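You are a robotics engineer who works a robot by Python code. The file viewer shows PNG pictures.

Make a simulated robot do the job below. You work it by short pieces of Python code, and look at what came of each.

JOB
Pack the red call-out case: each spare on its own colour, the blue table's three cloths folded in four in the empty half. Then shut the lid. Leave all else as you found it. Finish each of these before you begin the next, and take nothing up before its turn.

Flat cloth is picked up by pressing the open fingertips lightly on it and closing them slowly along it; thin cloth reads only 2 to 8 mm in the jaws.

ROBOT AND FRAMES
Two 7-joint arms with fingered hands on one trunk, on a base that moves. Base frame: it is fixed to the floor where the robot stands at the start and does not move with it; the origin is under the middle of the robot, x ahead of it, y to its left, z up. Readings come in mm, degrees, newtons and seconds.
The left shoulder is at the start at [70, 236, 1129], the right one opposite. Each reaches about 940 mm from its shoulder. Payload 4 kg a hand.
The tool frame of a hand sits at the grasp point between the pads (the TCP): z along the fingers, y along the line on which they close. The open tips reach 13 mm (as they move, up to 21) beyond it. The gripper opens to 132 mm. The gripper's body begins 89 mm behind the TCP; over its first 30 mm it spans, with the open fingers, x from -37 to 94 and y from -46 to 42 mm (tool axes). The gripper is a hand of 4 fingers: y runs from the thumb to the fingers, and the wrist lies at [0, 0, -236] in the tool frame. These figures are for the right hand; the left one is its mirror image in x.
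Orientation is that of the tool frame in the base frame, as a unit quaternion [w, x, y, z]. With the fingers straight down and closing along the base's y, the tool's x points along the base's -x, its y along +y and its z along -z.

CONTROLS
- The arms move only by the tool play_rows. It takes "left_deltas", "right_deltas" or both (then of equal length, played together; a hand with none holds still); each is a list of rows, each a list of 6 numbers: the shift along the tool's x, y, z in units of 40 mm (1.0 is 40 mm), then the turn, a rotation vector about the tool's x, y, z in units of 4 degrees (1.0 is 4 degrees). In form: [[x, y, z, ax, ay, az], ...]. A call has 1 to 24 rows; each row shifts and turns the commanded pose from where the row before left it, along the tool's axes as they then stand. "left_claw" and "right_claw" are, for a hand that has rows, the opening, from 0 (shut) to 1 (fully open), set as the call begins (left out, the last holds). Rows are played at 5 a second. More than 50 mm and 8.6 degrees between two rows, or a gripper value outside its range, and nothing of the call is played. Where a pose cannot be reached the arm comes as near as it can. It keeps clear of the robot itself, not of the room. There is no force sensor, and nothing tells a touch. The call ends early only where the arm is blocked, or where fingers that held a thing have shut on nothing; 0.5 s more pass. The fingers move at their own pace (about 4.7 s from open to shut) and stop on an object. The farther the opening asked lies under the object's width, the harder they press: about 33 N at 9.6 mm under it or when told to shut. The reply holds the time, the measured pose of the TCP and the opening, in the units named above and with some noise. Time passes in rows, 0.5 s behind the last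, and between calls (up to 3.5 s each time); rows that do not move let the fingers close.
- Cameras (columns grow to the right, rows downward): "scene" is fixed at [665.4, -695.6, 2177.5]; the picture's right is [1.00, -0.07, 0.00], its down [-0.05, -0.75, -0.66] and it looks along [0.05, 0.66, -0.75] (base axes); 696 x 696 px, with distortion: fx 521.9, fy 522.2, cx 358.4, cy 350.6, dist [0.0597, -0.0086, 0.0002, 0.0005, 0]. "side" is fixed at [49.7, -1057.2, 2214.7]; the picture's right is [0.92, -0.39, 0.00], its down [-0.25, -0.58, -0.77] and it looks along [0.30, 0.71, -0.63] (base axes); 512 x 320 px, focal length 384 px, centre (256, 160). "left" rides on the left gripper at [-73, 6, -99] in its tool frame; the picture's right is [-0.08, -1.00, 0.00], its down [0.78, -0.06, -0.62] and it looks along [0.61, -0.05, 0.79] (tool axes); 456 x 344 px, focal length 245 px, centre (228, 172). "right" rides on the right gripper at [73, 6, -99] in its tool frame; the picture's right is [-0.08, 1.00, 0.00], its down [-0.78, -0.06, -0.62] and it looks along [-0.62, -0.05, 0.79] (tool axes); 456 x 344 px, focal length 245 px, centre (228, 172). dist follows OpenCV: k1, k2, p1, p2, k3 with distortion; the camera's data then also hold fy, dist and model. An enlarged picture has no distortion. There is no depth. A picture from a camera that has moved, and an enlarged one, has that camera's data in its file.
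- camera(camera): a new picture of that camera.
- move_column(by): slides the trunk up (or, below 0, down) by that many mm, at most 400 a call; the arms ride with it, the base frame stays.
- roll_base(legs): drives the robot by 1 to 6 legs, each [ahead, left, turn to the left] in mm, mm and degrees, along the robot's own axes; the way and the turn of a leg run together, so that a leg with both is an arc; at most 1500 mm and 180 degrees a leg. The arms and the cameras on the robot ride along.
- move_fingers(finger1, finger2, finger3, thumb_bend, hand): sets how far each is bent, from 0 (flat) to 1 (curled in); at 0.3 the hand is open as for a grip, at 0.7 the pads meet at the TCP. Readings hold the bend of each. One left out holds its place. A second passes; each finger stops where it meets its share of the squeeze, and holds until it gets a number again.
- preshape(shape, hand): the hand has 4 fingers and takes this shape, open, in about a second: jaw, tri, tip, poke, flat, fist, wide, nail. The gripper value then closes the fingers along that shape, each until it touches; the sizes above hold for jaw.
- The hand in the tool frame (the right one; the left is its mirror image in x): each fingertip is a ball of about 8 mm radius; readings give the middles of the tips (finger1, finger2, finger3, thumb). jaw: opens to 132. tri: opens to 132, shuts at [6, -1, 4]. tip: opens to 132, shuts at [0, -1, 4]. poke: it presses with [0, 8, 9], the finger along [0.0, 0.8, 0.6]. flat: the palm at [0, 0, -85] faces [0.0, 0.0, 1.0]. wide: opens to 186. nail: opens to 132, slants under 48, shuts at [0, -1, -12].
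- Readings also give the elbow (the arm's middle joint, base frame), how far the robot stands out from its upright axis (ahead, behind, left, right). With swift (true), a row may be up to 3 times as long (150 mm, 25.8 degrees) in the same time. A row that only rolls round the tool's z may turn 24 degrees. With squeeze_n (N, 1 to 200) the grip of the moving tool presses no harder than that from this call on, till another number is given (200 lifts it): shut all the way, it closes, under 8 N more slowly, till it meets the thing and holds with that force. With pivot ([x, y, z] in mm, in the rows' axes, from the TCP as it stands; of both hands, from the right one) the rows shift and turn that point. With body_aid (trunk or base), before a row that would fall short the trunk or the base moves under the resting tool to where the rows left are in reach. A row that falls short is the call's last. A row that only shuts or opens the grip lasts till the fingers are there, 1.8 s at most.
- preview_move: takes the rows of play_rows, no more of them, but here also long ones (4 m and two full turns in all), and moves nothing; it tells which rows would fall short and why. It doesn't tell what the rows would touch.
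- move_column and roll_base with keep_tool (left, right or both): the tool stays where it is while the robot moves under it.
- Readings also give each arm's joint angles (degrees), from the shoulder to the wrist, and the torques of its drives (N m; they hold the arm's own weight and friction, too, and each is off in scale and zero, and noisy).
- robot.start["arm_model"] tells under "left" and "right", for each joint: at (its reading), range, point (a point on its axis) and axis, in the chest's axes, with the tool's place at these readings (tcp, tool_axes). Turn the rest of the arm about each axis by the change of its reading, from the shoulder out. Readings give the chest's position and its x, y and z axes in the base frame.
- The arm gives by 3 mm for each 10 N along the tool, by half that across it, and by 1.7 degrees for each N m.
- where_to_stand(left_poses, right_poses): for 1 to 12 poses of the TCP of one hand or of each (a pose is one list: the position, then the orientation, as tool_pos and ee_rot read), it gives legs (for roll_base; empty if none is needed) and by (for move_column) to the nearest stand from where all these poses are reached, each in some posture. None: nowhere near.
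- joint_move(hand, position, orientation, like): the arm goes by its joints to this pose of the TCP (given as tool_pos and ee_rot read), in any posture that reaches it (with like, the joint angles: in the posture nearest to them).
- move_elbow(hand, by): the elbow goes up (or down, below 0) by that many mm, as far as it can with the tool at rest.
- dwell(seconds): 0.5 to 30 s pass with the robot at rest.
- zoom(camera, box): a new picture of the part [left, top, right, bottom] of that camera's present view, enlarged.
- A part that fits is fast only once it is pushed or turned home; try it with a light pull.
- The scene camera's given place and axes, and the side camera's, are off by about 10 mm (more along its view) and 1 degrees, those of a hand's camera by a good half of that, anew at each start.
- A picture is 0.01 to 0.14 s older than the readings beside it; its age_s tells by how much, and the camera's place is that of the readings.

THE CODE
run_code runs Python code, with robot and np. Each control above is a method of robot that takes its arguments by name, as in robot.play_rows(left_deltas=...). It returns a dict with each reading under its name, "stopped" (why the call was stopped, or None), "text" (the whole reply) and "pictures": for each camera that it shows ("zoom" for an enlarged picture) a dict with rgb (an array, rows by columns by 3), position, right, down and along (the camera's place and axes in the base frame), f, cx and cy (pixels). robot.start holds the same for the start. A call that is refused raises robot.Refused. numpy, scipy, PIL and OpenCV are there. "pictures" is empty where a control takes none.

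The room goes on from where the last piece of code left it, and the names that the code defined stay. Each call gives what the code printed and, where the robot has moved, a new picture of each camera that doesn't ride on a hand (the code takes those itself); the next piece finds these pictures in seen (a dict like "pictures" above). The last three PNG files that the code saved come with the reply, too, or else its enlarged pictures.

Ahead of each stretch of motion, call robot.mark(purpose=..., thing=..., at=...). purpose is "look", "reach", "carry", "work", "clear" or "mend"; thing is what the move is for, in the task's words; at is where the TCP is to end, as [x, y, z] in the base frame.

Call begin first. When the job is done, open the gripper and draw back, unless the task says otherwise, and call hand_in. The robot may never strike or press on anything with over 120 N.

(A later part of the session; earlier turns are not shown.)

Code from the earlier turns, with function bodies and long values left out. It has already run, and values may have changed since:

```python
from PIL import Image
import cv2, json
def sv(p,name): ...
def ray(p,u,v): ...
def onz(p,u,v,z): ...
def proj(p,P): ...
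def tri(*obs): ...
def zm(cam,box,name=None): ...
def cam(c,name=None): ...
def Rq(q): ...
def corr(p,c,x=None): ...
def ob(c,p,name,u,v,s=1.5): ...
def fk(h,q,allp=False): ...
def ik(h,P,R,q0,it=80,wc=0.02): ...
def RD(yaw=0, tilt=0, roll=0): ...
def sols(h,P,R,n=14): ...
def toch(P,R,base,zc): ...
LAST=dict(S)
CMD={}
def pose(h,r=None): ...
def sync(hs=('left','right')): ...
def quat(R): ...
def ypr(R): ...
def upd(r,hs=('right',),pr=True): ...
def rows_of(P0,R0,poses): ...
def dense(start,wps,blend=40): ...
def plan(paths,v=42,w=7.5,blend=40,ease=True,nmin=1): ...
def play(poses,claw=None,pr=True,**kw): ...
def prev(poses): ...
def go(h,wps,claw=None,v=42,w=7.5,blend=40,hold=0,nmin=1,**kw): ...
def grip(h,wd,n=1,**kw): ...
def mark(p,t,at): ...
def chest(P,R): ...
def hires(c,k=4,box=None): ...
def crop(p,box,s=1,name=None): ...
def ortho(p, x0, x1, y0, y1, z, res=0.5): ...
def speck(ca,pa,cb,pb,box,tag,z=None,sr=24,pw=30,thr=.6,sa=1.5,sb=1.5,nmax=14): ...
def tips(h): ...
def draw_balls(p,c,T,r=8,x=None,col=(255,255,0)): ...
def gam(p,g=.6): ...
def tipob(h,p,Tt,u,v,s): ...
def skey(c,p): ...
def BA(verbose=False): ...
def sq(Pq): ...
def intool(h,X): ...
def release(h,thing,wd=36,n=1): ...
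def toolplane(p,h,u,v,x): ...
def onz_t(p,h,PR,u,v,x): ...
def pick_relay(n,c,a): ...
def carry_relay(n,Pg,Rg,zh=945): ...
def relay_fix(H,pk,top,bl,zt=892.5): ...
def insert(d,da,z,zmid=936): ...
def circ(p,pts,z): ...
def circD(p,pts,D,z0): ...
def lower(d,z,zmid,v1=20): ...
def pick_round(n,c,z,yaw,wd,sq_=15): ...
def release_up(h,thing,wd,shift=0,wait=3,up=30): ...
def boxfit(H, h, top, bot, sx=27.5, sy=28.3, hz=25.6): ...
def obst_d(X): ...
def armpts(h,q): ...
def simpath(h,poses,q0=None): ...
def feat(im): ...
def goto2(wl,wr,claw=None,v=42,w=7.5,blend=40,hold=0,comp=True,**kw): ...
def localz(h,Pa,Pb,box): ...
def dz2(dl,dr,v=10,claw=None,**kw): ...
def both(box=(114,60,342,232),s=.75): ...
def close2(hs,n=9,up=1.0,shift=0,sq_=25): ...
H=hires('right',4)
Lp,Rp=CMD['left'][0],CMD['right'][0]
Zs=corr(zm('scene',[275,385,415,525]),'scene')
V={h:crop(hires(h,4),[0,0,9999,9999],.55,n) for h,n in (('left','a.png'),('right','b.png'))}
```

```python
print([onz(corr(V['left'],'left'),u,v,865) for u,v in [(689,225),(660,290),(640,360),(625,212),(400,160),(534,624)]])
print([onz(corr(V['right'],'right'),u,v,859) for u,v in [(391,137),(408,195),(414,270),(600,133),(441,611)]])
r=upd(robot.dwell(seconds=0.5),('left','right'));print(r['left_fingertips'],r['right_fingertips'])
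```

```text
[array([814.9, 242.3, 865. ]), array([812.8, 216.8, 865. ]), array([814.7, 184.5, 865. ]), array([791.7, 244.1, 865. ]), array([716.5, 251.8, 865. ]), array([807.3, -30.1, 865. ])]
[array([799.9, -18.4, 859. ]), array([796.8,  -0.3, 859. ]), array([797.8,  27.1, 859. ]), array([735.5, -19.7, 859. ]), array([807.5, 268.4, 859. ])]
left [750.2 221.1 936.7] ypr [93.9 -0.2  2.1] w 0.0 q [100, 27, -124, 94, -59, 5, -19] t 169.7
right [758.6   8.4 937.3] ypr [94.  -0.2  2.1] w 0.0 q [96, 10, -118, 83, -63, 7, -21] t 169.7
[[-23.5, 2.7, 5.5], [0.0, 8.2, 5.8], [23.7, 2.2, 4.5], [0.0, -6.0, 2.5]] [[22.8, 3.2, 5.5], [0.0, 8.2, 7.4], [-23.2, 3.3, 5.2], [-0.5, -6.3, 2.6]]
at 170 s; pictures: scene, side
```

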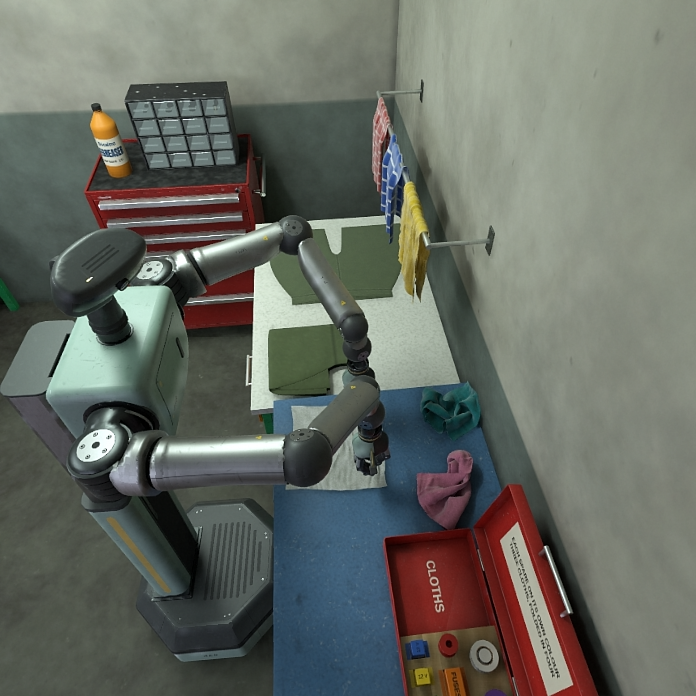

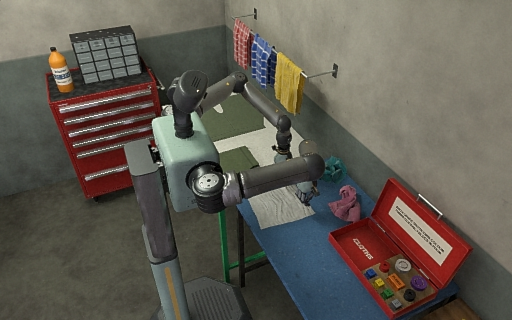

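```python
mark('mend','white cloth',[756,14,870])
Rg=RD(87.5,0,-1)
goto2([([771.5,212,900],Rg)],[([756,14,894],Rg)],claw={'left':50,'right':50},v=9,hold=3)
dz2(-(pose('left')[0][2]-875.8),-(pose('right')[0][2]-869.0))
print(pose('left')[0],pose('right')[0])
V=both(s=.8)
```

```text
left [771.2 212.  899.8] ypr [87.7 -0.2 -0.8] w 49.5 q [96, 21, -126, 82, -57, 10, -29] t 171.7
right [755.9  14.4 894. ] ypr [87.5 -0.3 -0.8] w 49.3 q [90, 7, -119, 75, -63, 8, -18] t 171.7
  off by left [-1.6  1.4 -0. ]
left cmd [772.8 210.6 875.8] err [-2.   1.7  2. ] tq [18.91, -1.22, 5.2, -1.72, 0.1, 0.21, -0.23] tips z [5.5 6.1 5.8 2.6]
right cmd [756.6  13.3 869.5] err [-0.5  0.4  1.9] tq [21.02, -0.8, 6.3, -1.21, 0.28, 0.14, 0.03] tips z [5.7 5.3 5.4 4.1]
[770.8 212.3 877.8] [756.1  13.7 871.4]
at 173 s; pictures: scene, side, a.png, b.png
```

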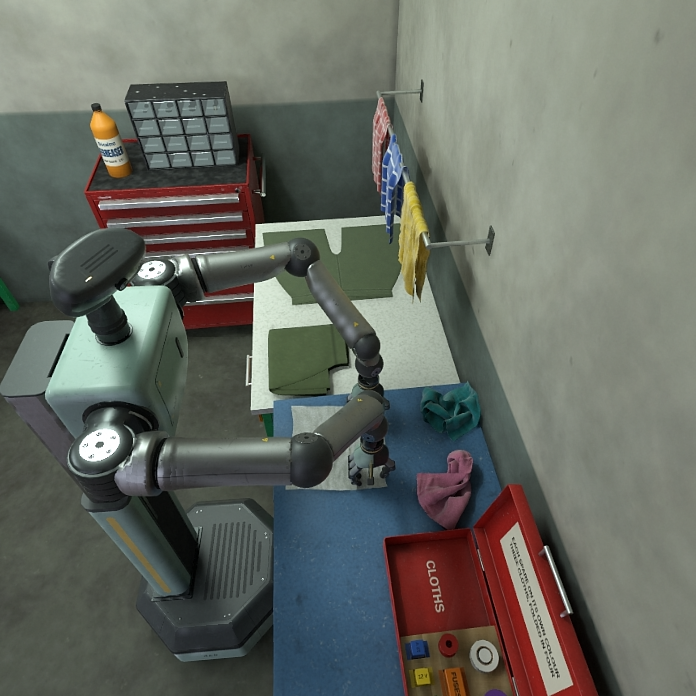

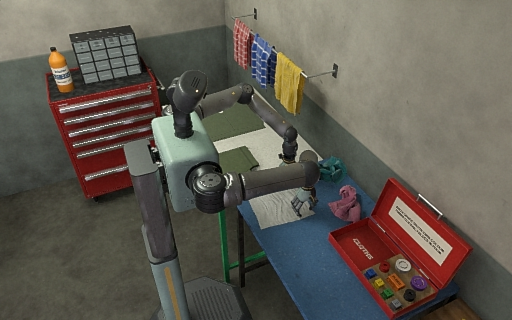

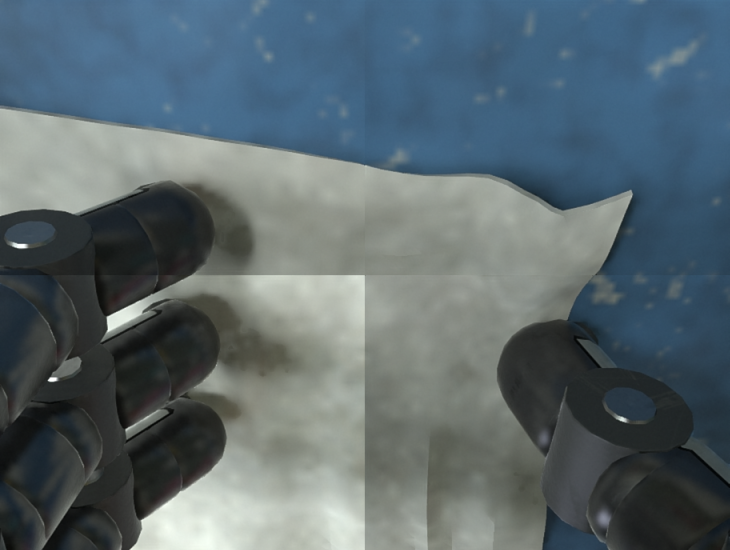

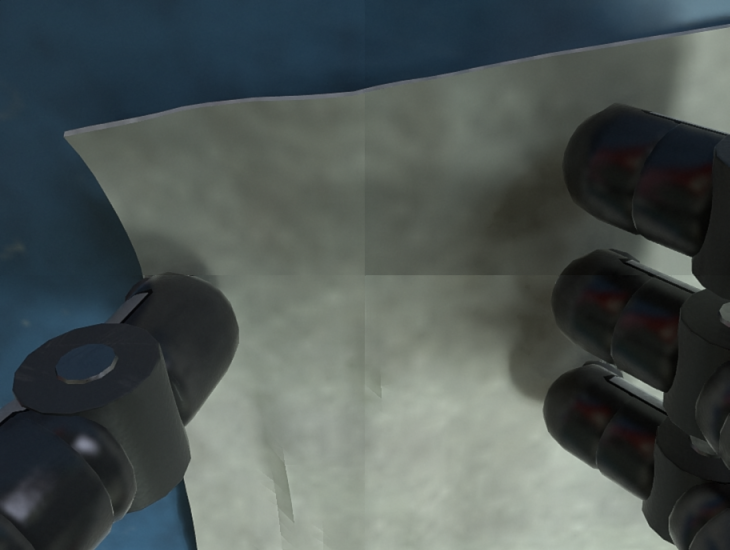

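```python
r=play({h:[CMD[h]]*2 for h in ('left','right')},{'left':14,'right':14},pr=False)
for h in ('left','right'): print(h,'w',LAST[h+'_width'],'err',pose(h)[0]-CMD[h][0],LAST[h+'_fingertips'],LAST['time'])
V=both(s=.8)
```

```text
left w 9.2 err [-2.1  1.4  1.6] [[-23.6, 6.6, 2.8], [-0.4, 11.3, 4.2], [22.8, 8.1, 3.0], [0.2, -6.8, 0.3]] 174.8
right w 8.8 err [-0.7  0.9  0.3] [[23.0, 8.2, 2.5], [1.0, 11.4, 4.1], [-23.2, 8.2, 4.0], [0.0, -6.3, 0.2]] 174.8
at 175 s; pictures: scene, side, a.png, b.png
```

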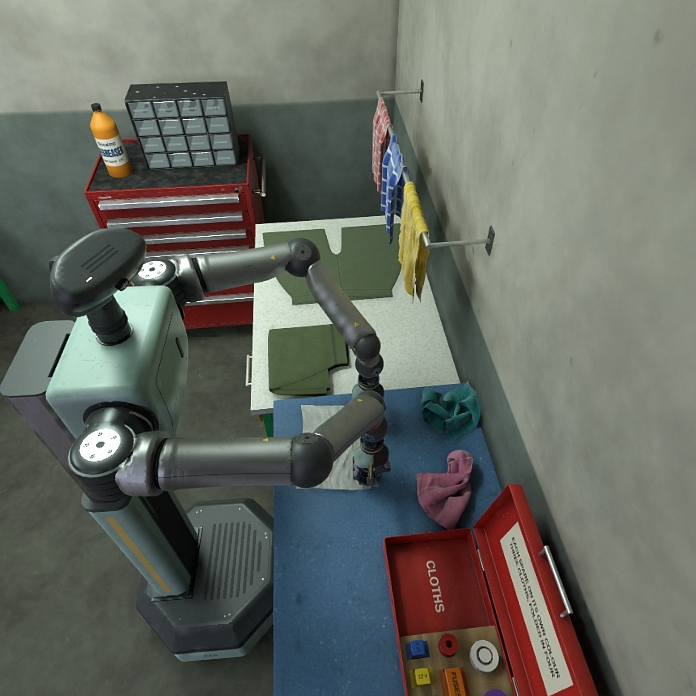

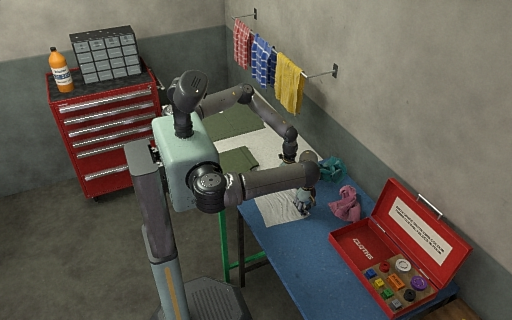

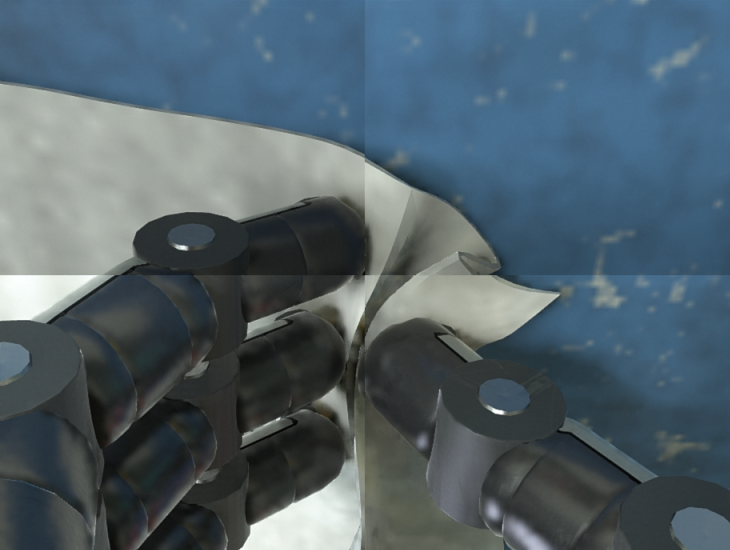

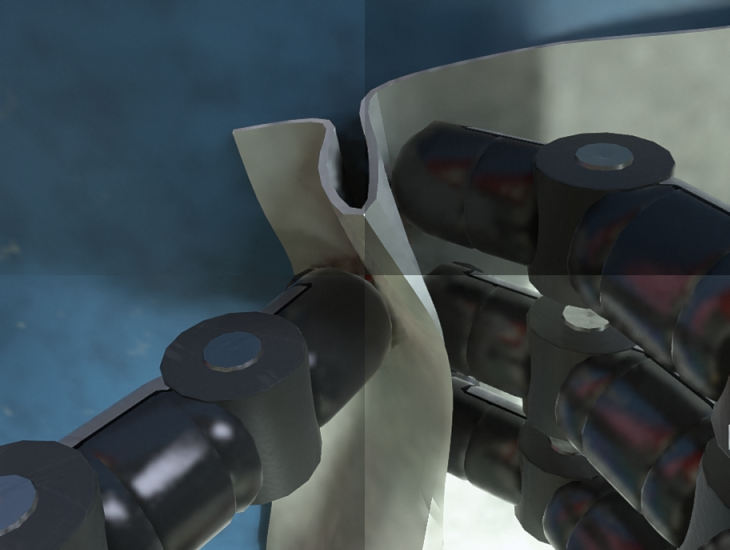

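```python
Zs=corr(zm('scene',[275,385,415,525],'c.png'),'scene')
sc=corr(seen['scene'],'scene');print(onz(sc,301.5,404.5,857.5),onz(sc,297,489,857.5))
mark('work','white cloth',[611,20,883])
Lp,Rp=CMD['left'][0].copy(),CMD['right'][0].copy()
ex=np.array([np.cos(np.radians(-2.5)),np.sin(np.radians(-2.5)),0])
def foldpath(P0,yaw,d,D,H,zend,r0,r1,n=7):
    out=[]
    for t in np.linspace(0,1,n+1)[1:]:
        th=np.pi*t;out.append((P0+d*D*(1-np.cos(th))/2+[0,0,H*np.sin(th)+zend*t],RD(yaw,0,r0+(r1-r0)*t)))
    return out
p=plan({'left':foldpath(Lp,87.5,-ex,140,52,24,-1,28),'right':foldpath(Rp,87.5,-ex,140,52,24,-1,28)},v=16,blend=10)
print(prev(p),len(p['left']))
for h in p: p[h]=[(CMD[h][0]+[0,0,.5],CMD[h][1])]+p[h]
play(p,{'left':0,'right':0},squeeze_n=25)
print(LAST['left_fingertips'],LAST['right_fingertips'])
V={h:crop(hires(h,4),[0,0,9999,9999],.55,n) for h,n in (('left','a.png'),('right','b.png'))};zm('scene',[275,385,415,525],'c.png');
```

```text
[567.9 277.  857.5] [554.7  -6.2 857.5]
every row is in reach
left fingertips at the last pose, as now bent (base frame): [[626.0, 242.0, 892.0], [624.0, 219.0, 891.0], [623.0, 196.0, 892.0], [642.0, 218.0, 904.0]]
right fingertips at the last pose, as now bent (base frame): [[609.0, -2.0, 885.0], [610.0, 21.0, 885.0], [611.0, 44.0, 885.0], [626.0, 20.0, 896.0]] 13
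left [630.7 219.2 900.6] ypr [87.5 -0.1 27.9] w 0.0 q [88, 36, -126, 129, -57, -51, -7] t 178.7
right [615.7  21.4 892.3] ypr [87.4 -0.4 27.8] w 1.1 q [89, 2, -125, 118, -73, -41, 31] t 178.7
  off by left [-2.2  2.5  0.8]
  off by right [-1.1  2.  -1.2]
[[-23.3, -8.2, -1.4], [0.1, 11.1, 7.1], [23.4, -4.9, 1.6], [0.5, 3.3, -2.0]] [[22.6, -3.9, -0.6], [0.0, 10.7, 6.3], [-22.9, 0.0, 2.4], [0.3, -4.0, -0.1]]
at 179 s; pictures: scene, side, a.png, b.png, c.png
```

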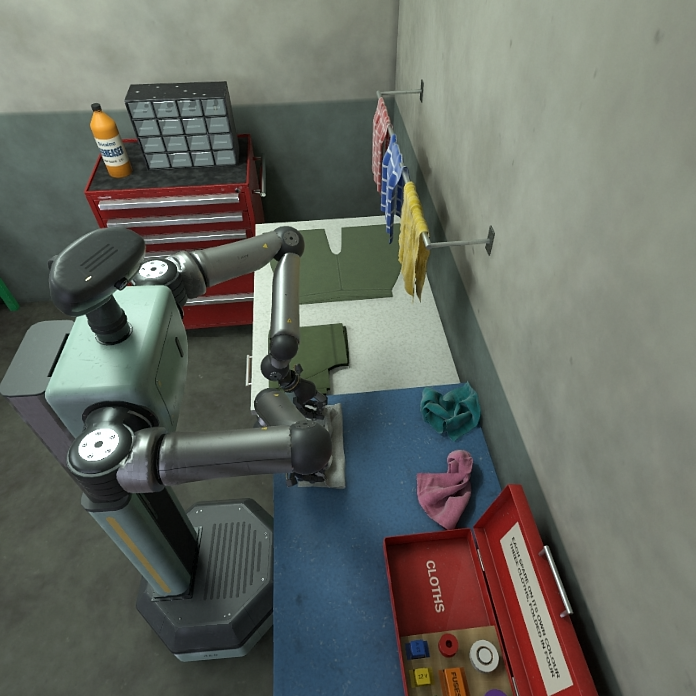

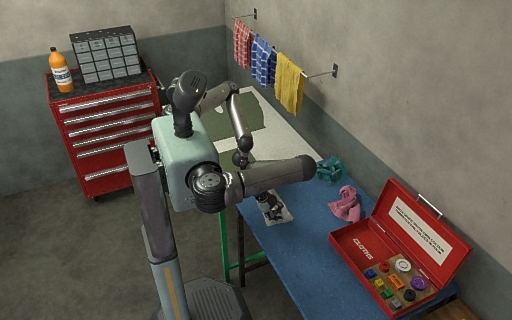

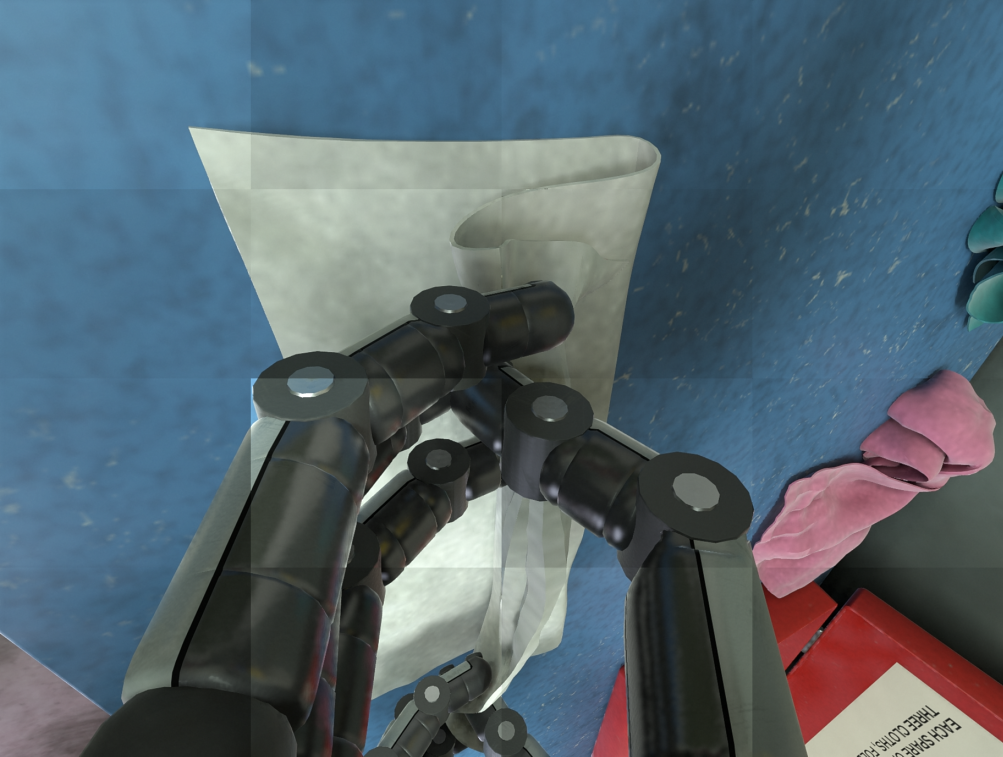

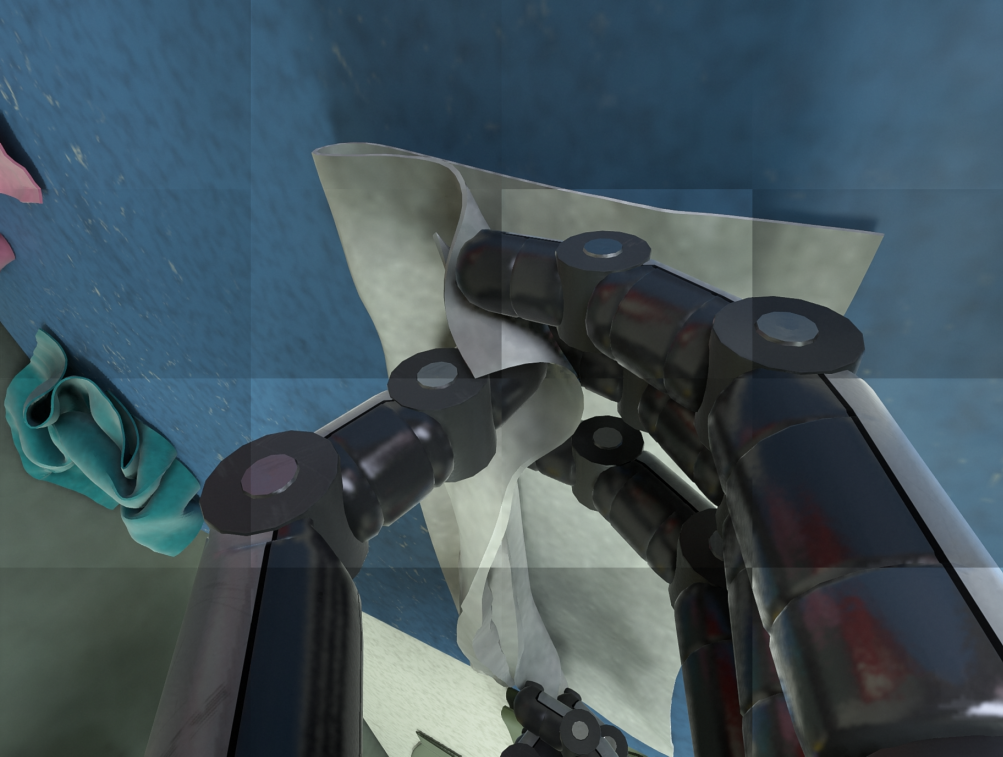

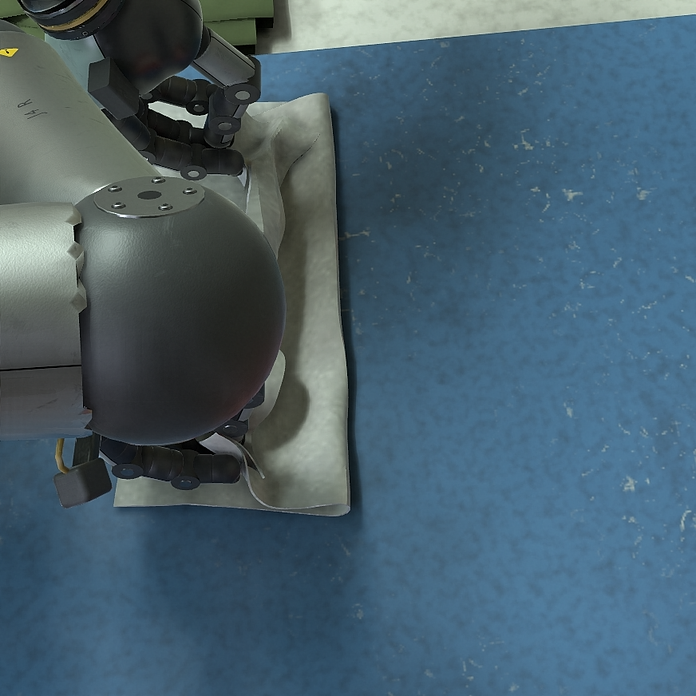

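```python
vl=corr(V['left'],'left');vr=corr(V['right'],'right')
print('L near corner',onz(vl,189,127,866),'crease',onz(vl,660,158,872),'bottom edge',onz(vl,450,142,866),'bend',[onz(vl,452,240,z) for z in (870,880)],'top edge',onz(vl,550,186,872),'flap',onz(vl,620,258,872))
print('R near corner',onz(vr,883,233,860),'crease',onz(vr,312,153,864),'bottom edge',onz(vr,600,198,860),'top edge',onz(vr,440,162,864))
Zs=corr(zm('scene',[275,385,415,525]),'scene');print([onz(Zs,u,v,z) for u,v,z in [(113,507,858),(350,513,863),(329,94,866),(343,300,863)]])
zm('side',[235,170,315,230],'a.png');
```

```text
L near corner [580.3 276.9 866. ] crease [696.  259.4 872. ] bottom edge [634.2 268.6 866. ] bend [array([632.2, 245.7, 870. ]), array([628.1, 250.7, 880. ])] top edge [659.7 256.5 872. ] flap [687.9 230.  872. ]
R near corner [552.1  -0.2 860. ] crease [693.4 -13.3 864. ] bottom edge [608.3  -3.7 860. ] top edge [649.  -11.9 864. ]
[array([556.3,  -0.7, 858. ]), array([686.4, -17.3, 863. ]), array([690.8, 265. , 866. ]), array([690.6, 118.3, 863. ])]
at 179 s; pictures: a.png
```

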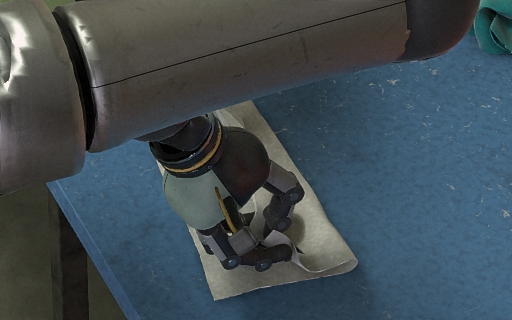

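```python
Lp,Rp=CMD['left'][0].copy(),CMD['right'][0].copy()
goto2([(Lp+[18,8,22],RD(86,0,28)),(Lp+[40,16,14],RD(86,0,28)),(Lp+[28,17,-10],RD(86,0,30))],[(Rp+[1,2,2],RD(86,0,28)),(Rp+[2,3,0],RD(86,0,28)),(Rp+[0,4,-9],RD(86,0,30))],v=12,blend=12,comp=False)
V={h:crop(hires(h,4),[0,0,9999,9999],.55,n) for h,n in (('left','a.png'),('right','b.png'))};zm('scene',[275,385,415,525],'c.png');
```

```text
left [659.  234.4 891.5] ypr [85.6 -0.6 30. ] w 0.0 q [85, 44, -124, 126, -45, -52, -27] t 180.8
right [616.1  27.5 883.7] ypr [86.3  0.1 29.9] w 0.0 q [88, -1, -126, 116, -75, -44, 35] t 180.8
  off by left [-1.9  0.7  1.7]
  off by right [-0.7  4.1 -0.8]
at 181 s; pictures: scene, side, a.png, b.png, c.png
```

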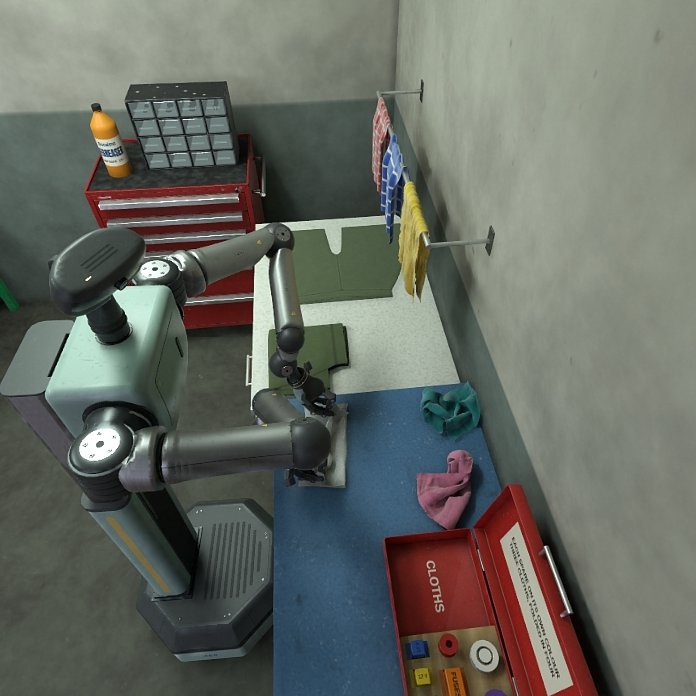

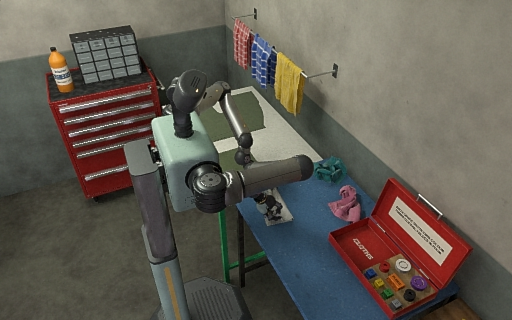

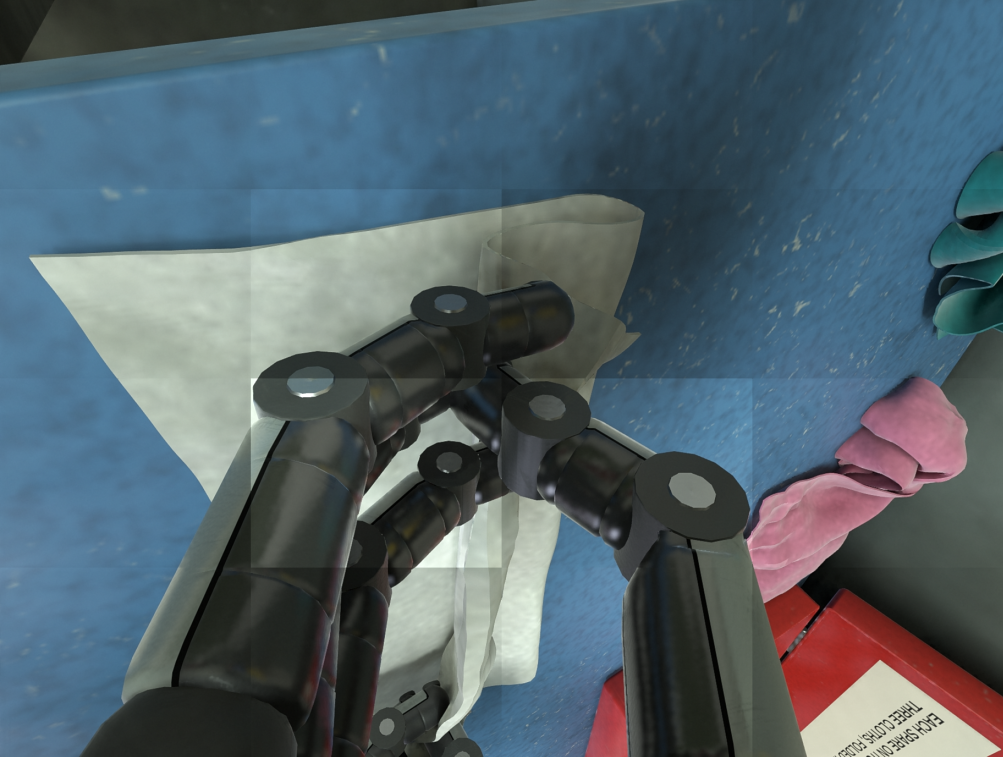

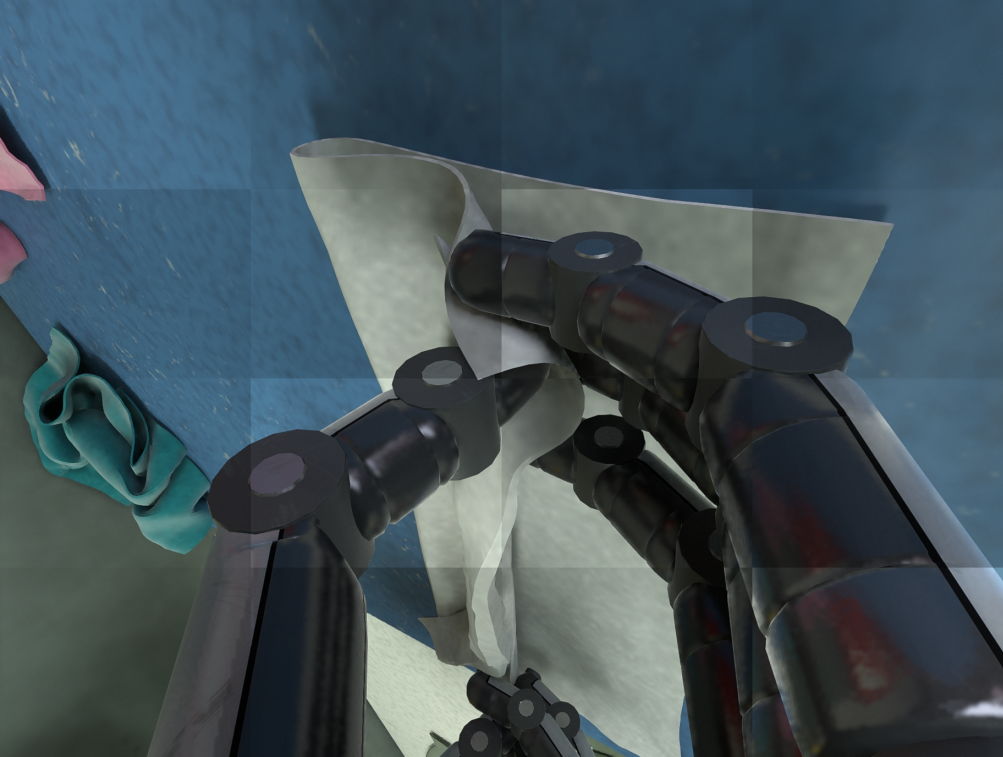

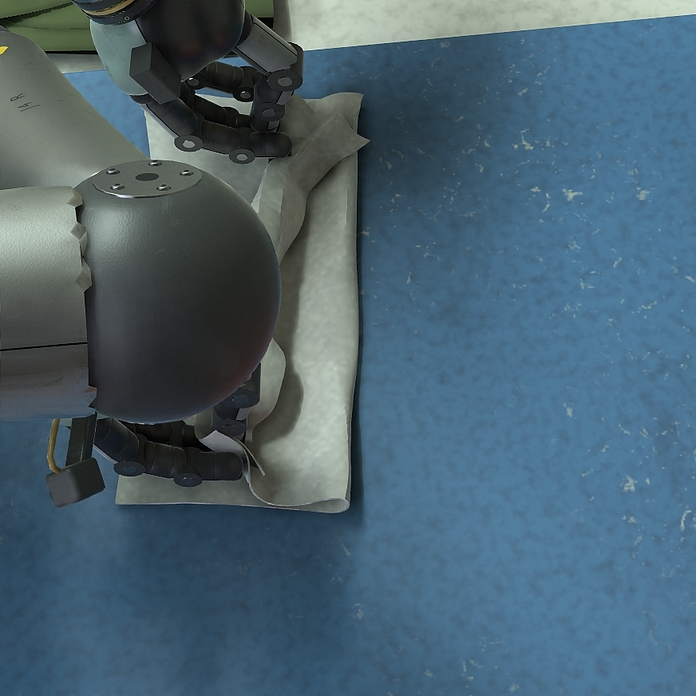

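```python
mark('clear','white cloth',CMD['right'][0]+[-50,0,50])
Lp,Rp=CMD['left'][0].copy(),CMD['right'][0].copy()
ps={}
for h,P,dy in (('left',Lp,-2),('right',Rp,0)):
    ps[h]=[(P+[-1.5*(i+1),dy*min(1,i/2),1.5*(i+1)],RD(86,0,30-2.5*(i+1))) for i in range(7)]
play(ps,{'left':34,'right':34})
print(LAST['left_fingertips'],LAST['right_fingertips'])
V={h:crop(hires(h,4),[0,0,9999,9999],.55,n) for h,n in (('left','a.png'),('right','b.png'))};zm('scene',[275,385,415,525],'c.png');
```

```text
left [648.4 234.3 901.4] ypr [86.  -0.1 12.6] w 35.0 q [90, 40, -118, 120, -61, -26, -18] t 182.6
right [605.5  24.4 894.1] ypr [86.1 -0.3 12.8] w 35.4 q [91, 9, -120, 115, -67, -23, 18] t 182.6
  off by left [-2.   2.6  1.1]
[[-22.5, 25.0, 4.8], [0.2, 25.4, 4.7], [23.0, 24.2, 5.2], [0.2, -26.8, 3.5]] [[22.9, 25.6, 4.8], [0.5, 25.0, 5.4], [-23.4, 25.2, 4.9], [0.4, -27.2, 2.3]]
at 183 s; pictures: scene, side, a.png, b.png, c.png
```

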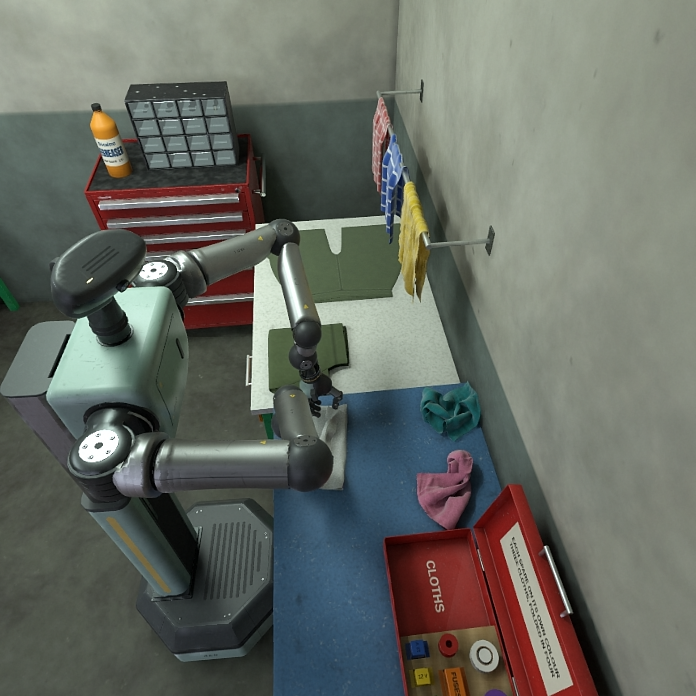

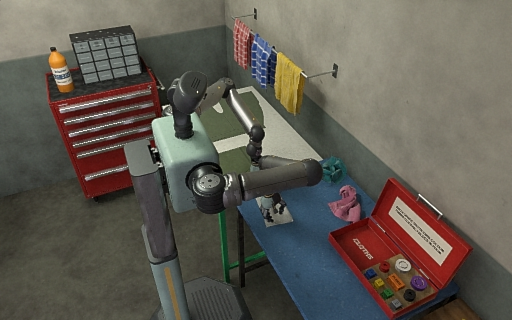

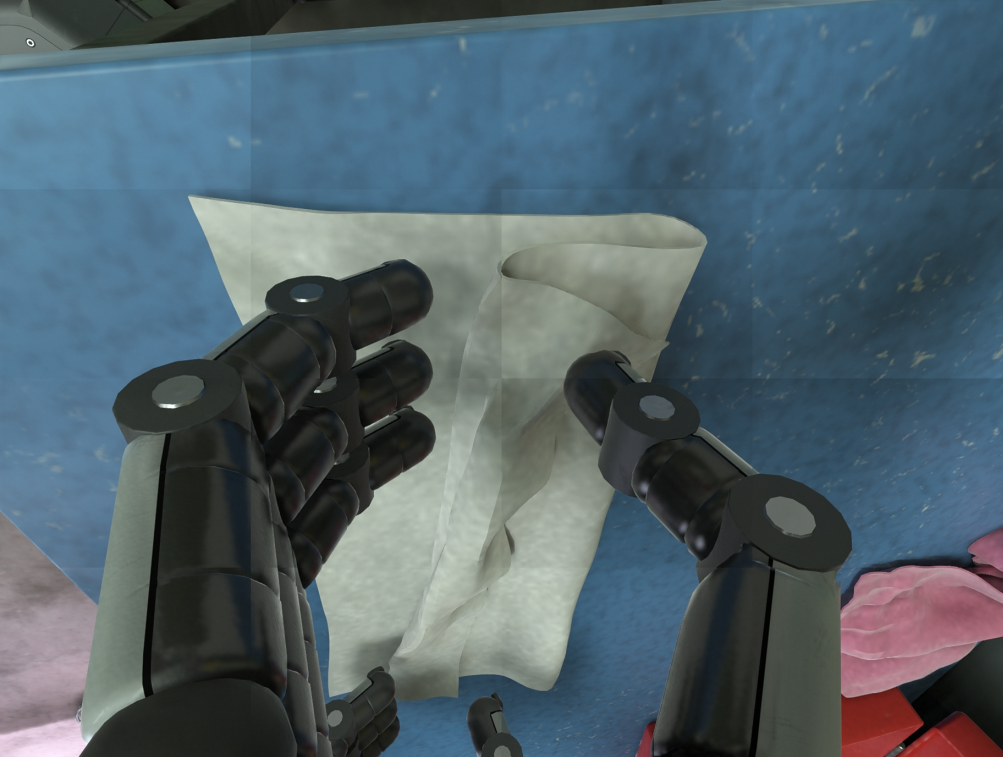

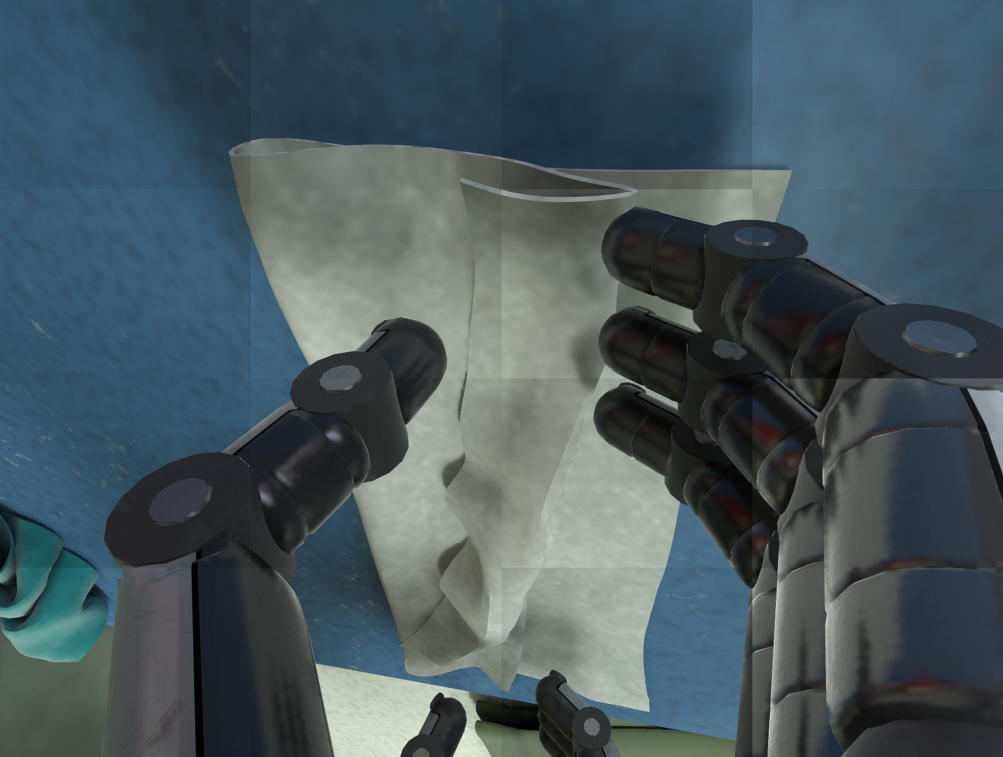

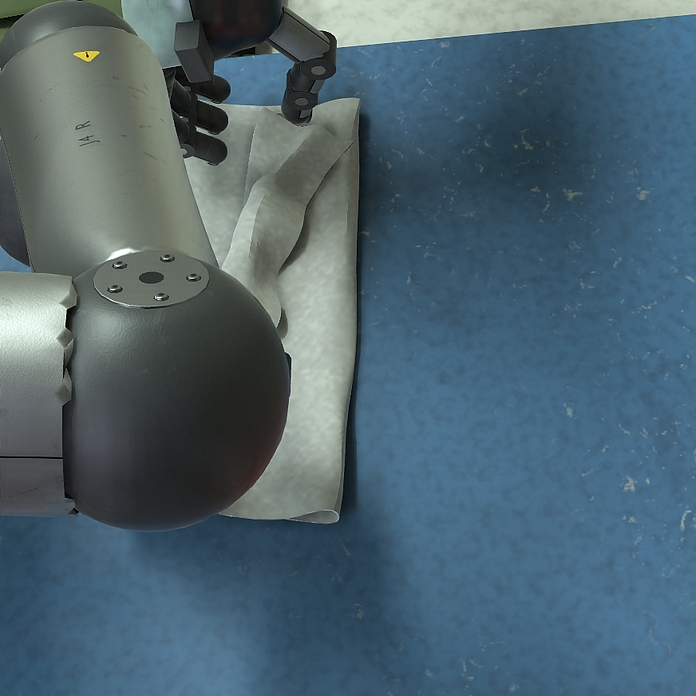

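```python
def grid(im,x0,y1,res,step=20):
    im=im.copy()
    for x in np.arange(np.ceil(x0/step)*step,x0+im.shape[1]*res,step):
        c=int((x-x0)/res);im[::4,c]=(255,255,0)
        if x%(2*step)==0: cv2.putText(im,'%d'%x,(c-12,12),0,.38,(255,255,0),1)
    for y in np.arange(np.floor(y1/step)*step,y1-im.shape[0]*res,-step):
        r=min(int((y1-y)/res),im.shape[0]-1);im[r,::4]=(255,255,0)
        if y%(2*step)==0: cv2.putText(im,'%d'%y,(0,r-2),0,.38,(255,255,0),1)
    return im
def omap(items,box,res=.4,name='a.png',step=20):
    Image.fromarray(np.hstack([grid(ortho(corr(p,c),*box,z,res),box[0],box[3],res,step) for p,c,z in items])).save(name)
Zs=zm('scene',[275,385,415,525])
omap([(V['left'],'left',871),(V['right'],'right',864),(Zs,'scene',863)],(540,730,-40,300))
```

```text
at 183 s; pictures: a.png
```

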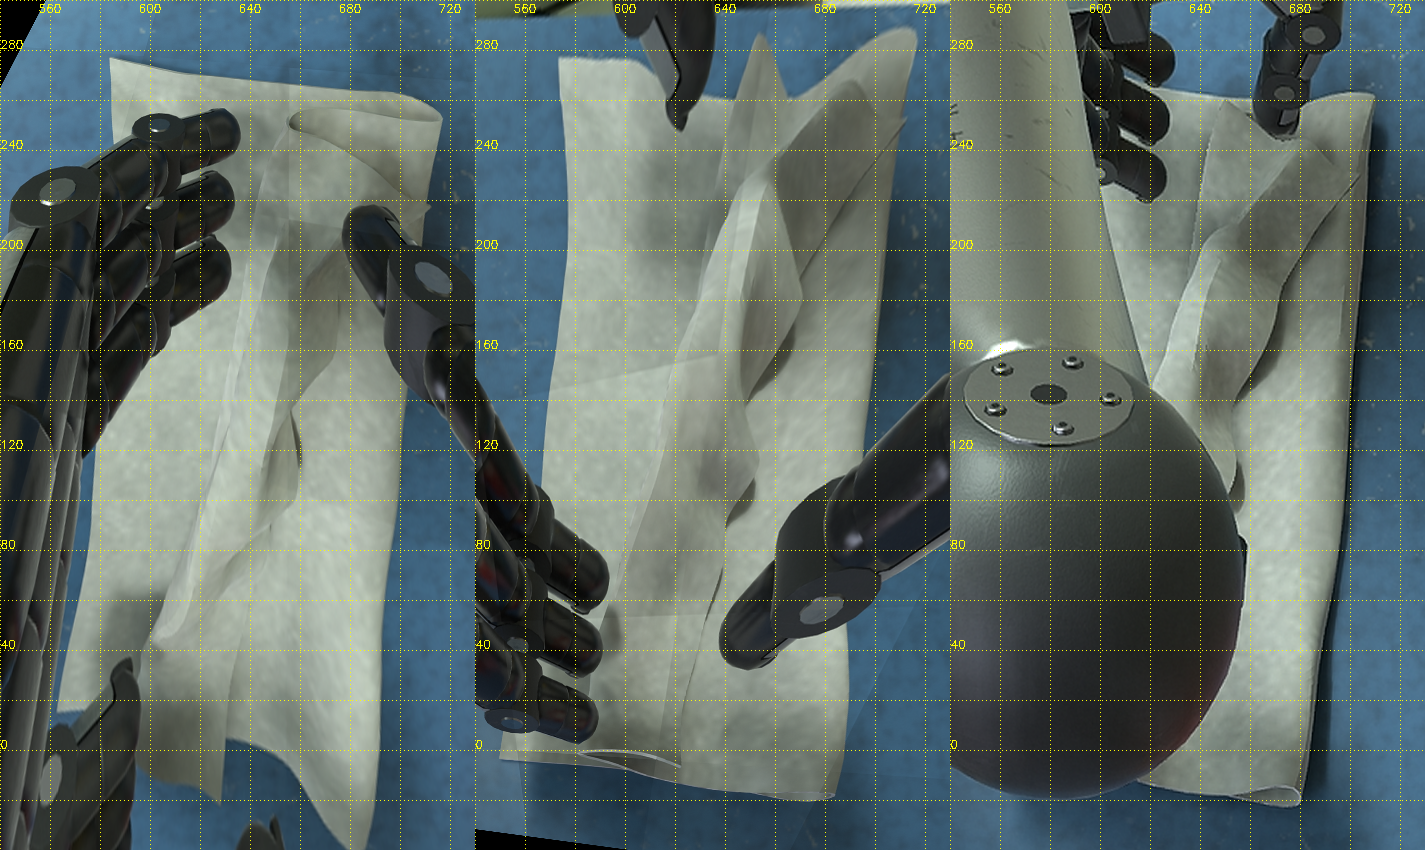

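```python
mark('mend','white cloth',[641,27,870])
Rg=RD(76,0,-1)
pl=np.array([679.5,184,897.]);pr_=np.array([641,26,892.])
p=plan({'left':[(pl+[0,0,8],Rg),(pl,Rg)],'right':[(pr_+[0,0,6],Rg),(pr_,Rg)]},v=14);print(prev(p))
goto2([(pl+[0,0,8],Rg),(pl,Rg)],[(pr_+[0,0,6],Rg),(pr_,Rg)],claw={'left':18,'right':26},v=14)
print(tips('left'),tips('right'))
V=both((114,30,342,288),s=.8)
```

```text
every row is in reach
left fingertips at the last pose, as now bent (base frame): [[659.0, 214.0, 893.0], [653.0, 192.0, 893.0], [649.0, 170.0, 893.0], [704.0, 179.0, 894.0]]
right fingertips at the last pose, as now bent (base frame): [[610.0, 11.0, 887.0], [616.0, 33.0, 887.0], [621.0, 55.0, 887.0], [666.0, 21.0, 888.0]]
left [678.7 184.4 896.7] ypr [75.7 -0.3 -0.9] w 16.5 q [90, 27, -116, 101, -65, -4, -31] t 184.2
right [640.4  26.5 891.8] ypr [75.8 -0.4 -0.8] w 24.6 q [89, 12, -116, 100, -65, -4, 10] t 184.2
  off by left [-2.2  2.2  0.5]
[[667.9 211.3 891. ]
 [662.  189.2 890.9]
 [657.1 166.3 892.2]
 [696.9 180.4 892.2]] [[613.1   9.6 885.8]
 [620.2  31.3 886.9]
 [625.8  54.1 886.5]
 [661.9  21.1 888.6]]
at 184 s; pictures: scene, side, a.png, b.png
```

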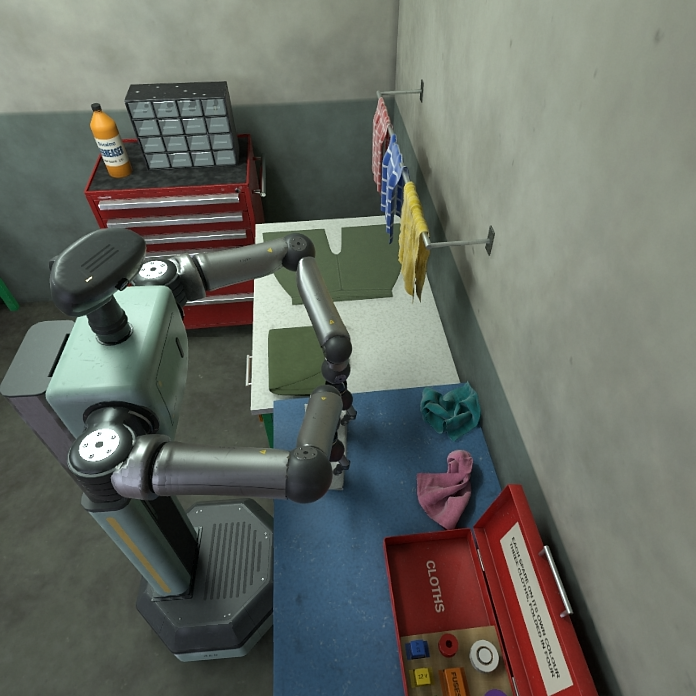

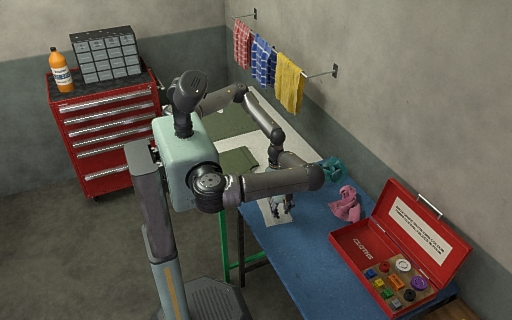

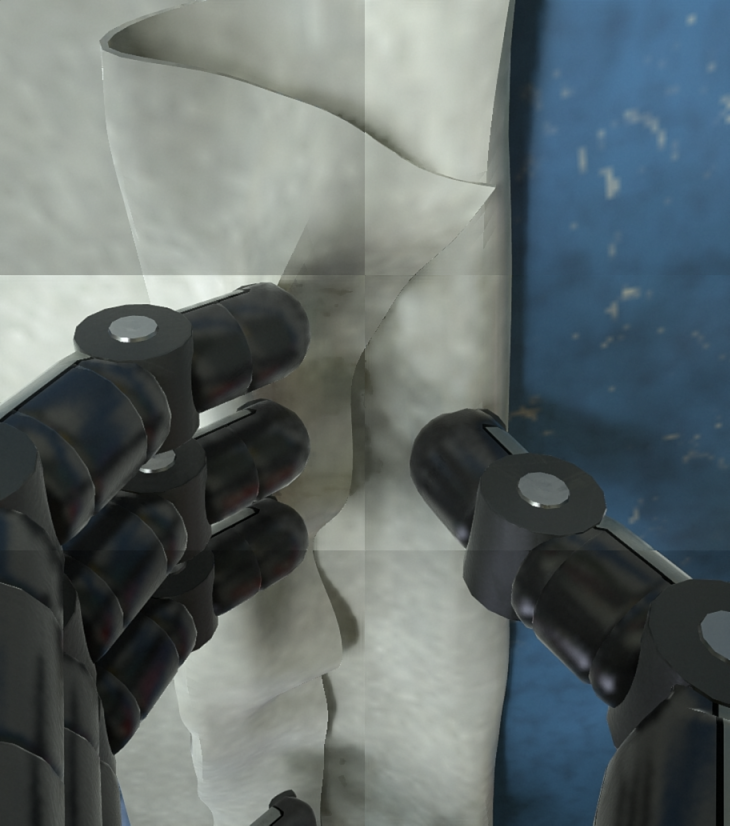

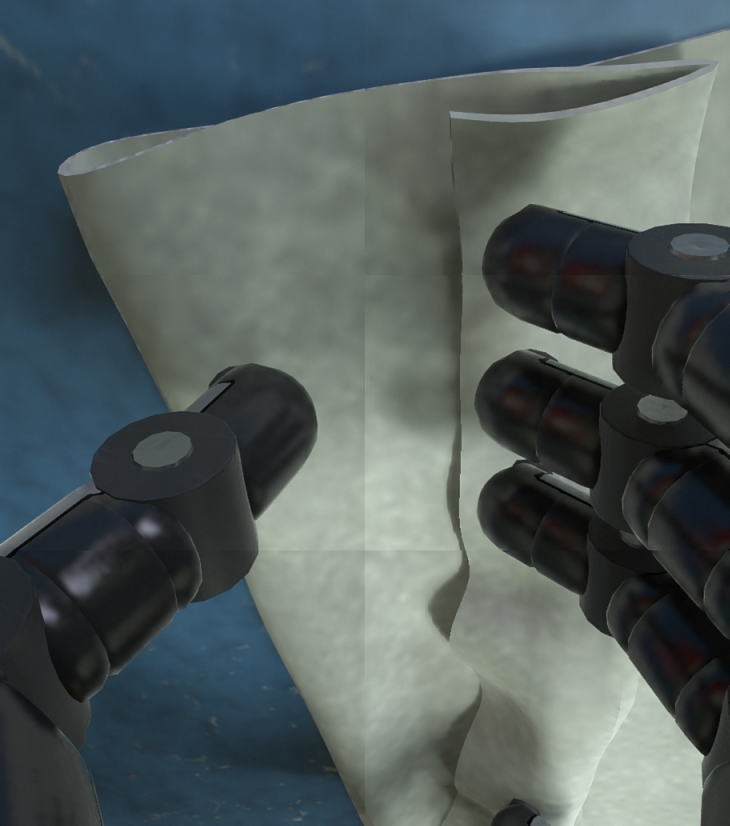

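```python
def offs(h): return pose(h)[0]-CMD[h][0]
ty=Rg[:,1]*[1,1,0]
goto2([(np.array([679,184.4,877.0])-ty*2-offs('left'),Rg)],[(np.array([640.4,26.5,870.6])-ty*4-offs('right'),Rg)],claw={'left':14,'right':25},v=9,comp=False)
print(offs('left'),offs('right'),LAST['left_fingertips'],LAST['right_fingertips'])
def stroke(w0,w1,rate=28.0):
    T=max((w1[h]-w0[h])/rate for h in w0);n=int(np.ceil(T/.2))+1
    ps={h:[(CMD[h][0]+CMD[h][1][:,1]*[1,1,0]*min((w1[h]-w0[h])/2,rate/2*0.2*(i+1.5)),CMD[h][1]) for i in range(n)] for h in w0}
    play(ps,w1)
    for h in w0: print(h,offs(h),tips(h)[[1,3]])
print(tips('left')[[1,3]],tips('right')[[1,3]])
stroke({'left':14,'right':25},{'left':62,'right':62})
V={h:crop(hires(h,4),[0,0,9999,9999],.55,n) for h,n in (('left','a.png'),('right','b.png'))}
```

```text
left [680.3 183.7 878.3] ypr [75.7 -0.3 -0.9] w 12.8 q [88, 26, -117, 98, -63, -4, -32] t 185.3
right [643.3  25.9 873.5] ypr [75.9 -0.4 -1. ] w 24.4 q [87, 11, -117, 96, -63, -5, 8] t 185.3
  off by left [-2.8  2.   1.8]
  off by right [-2.1  1.6  2.1]
[-2.8  2.   1.8] [-2.1  1.6  2.1] [[-23.4, 15.0, 5.2], [0.4, 14.6, 5.2], [22.5, 15.1, 4.9], [0.1, -15.7, 4.4]] [[23.0, 19.5, 4.8], [-0.1, 19.6, 5.9], [-23.6, 19.7, 5.2], [-0.1, -22.2, 2.9]]
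[[666.  186.9 873.3]
 [695.4 179.7 873.6]] [[624.2  30.8 867.9]
 [664.8  20.6 870.2]]
left [658.  189.4 878. ] ypr [75.8 -0.4 -1. ] w 61.6 q [88, 28, -117, 103, -64, -7, -30] t 187.8
right [626.2  30.9 872.5] ypr [75.8 -0.3 -1.3] w 32.6 q [87, 11, -116, 99, -64, -6, 11] t 187.8
  off by left [-1.9  1.9  1.5]
  off by right [-1.3  2.1  1.1]
left [-1.9  1.9  1.5] [[621.3 199.8 874.4]
 [697.3 179.3 873.3]]
right [-1.3  2.1  1.1] [[601.   36.8 868.4]
 [646.2  25.8 869.2]]
at 188 s; pictures: scene, side, a.png, b.png
```

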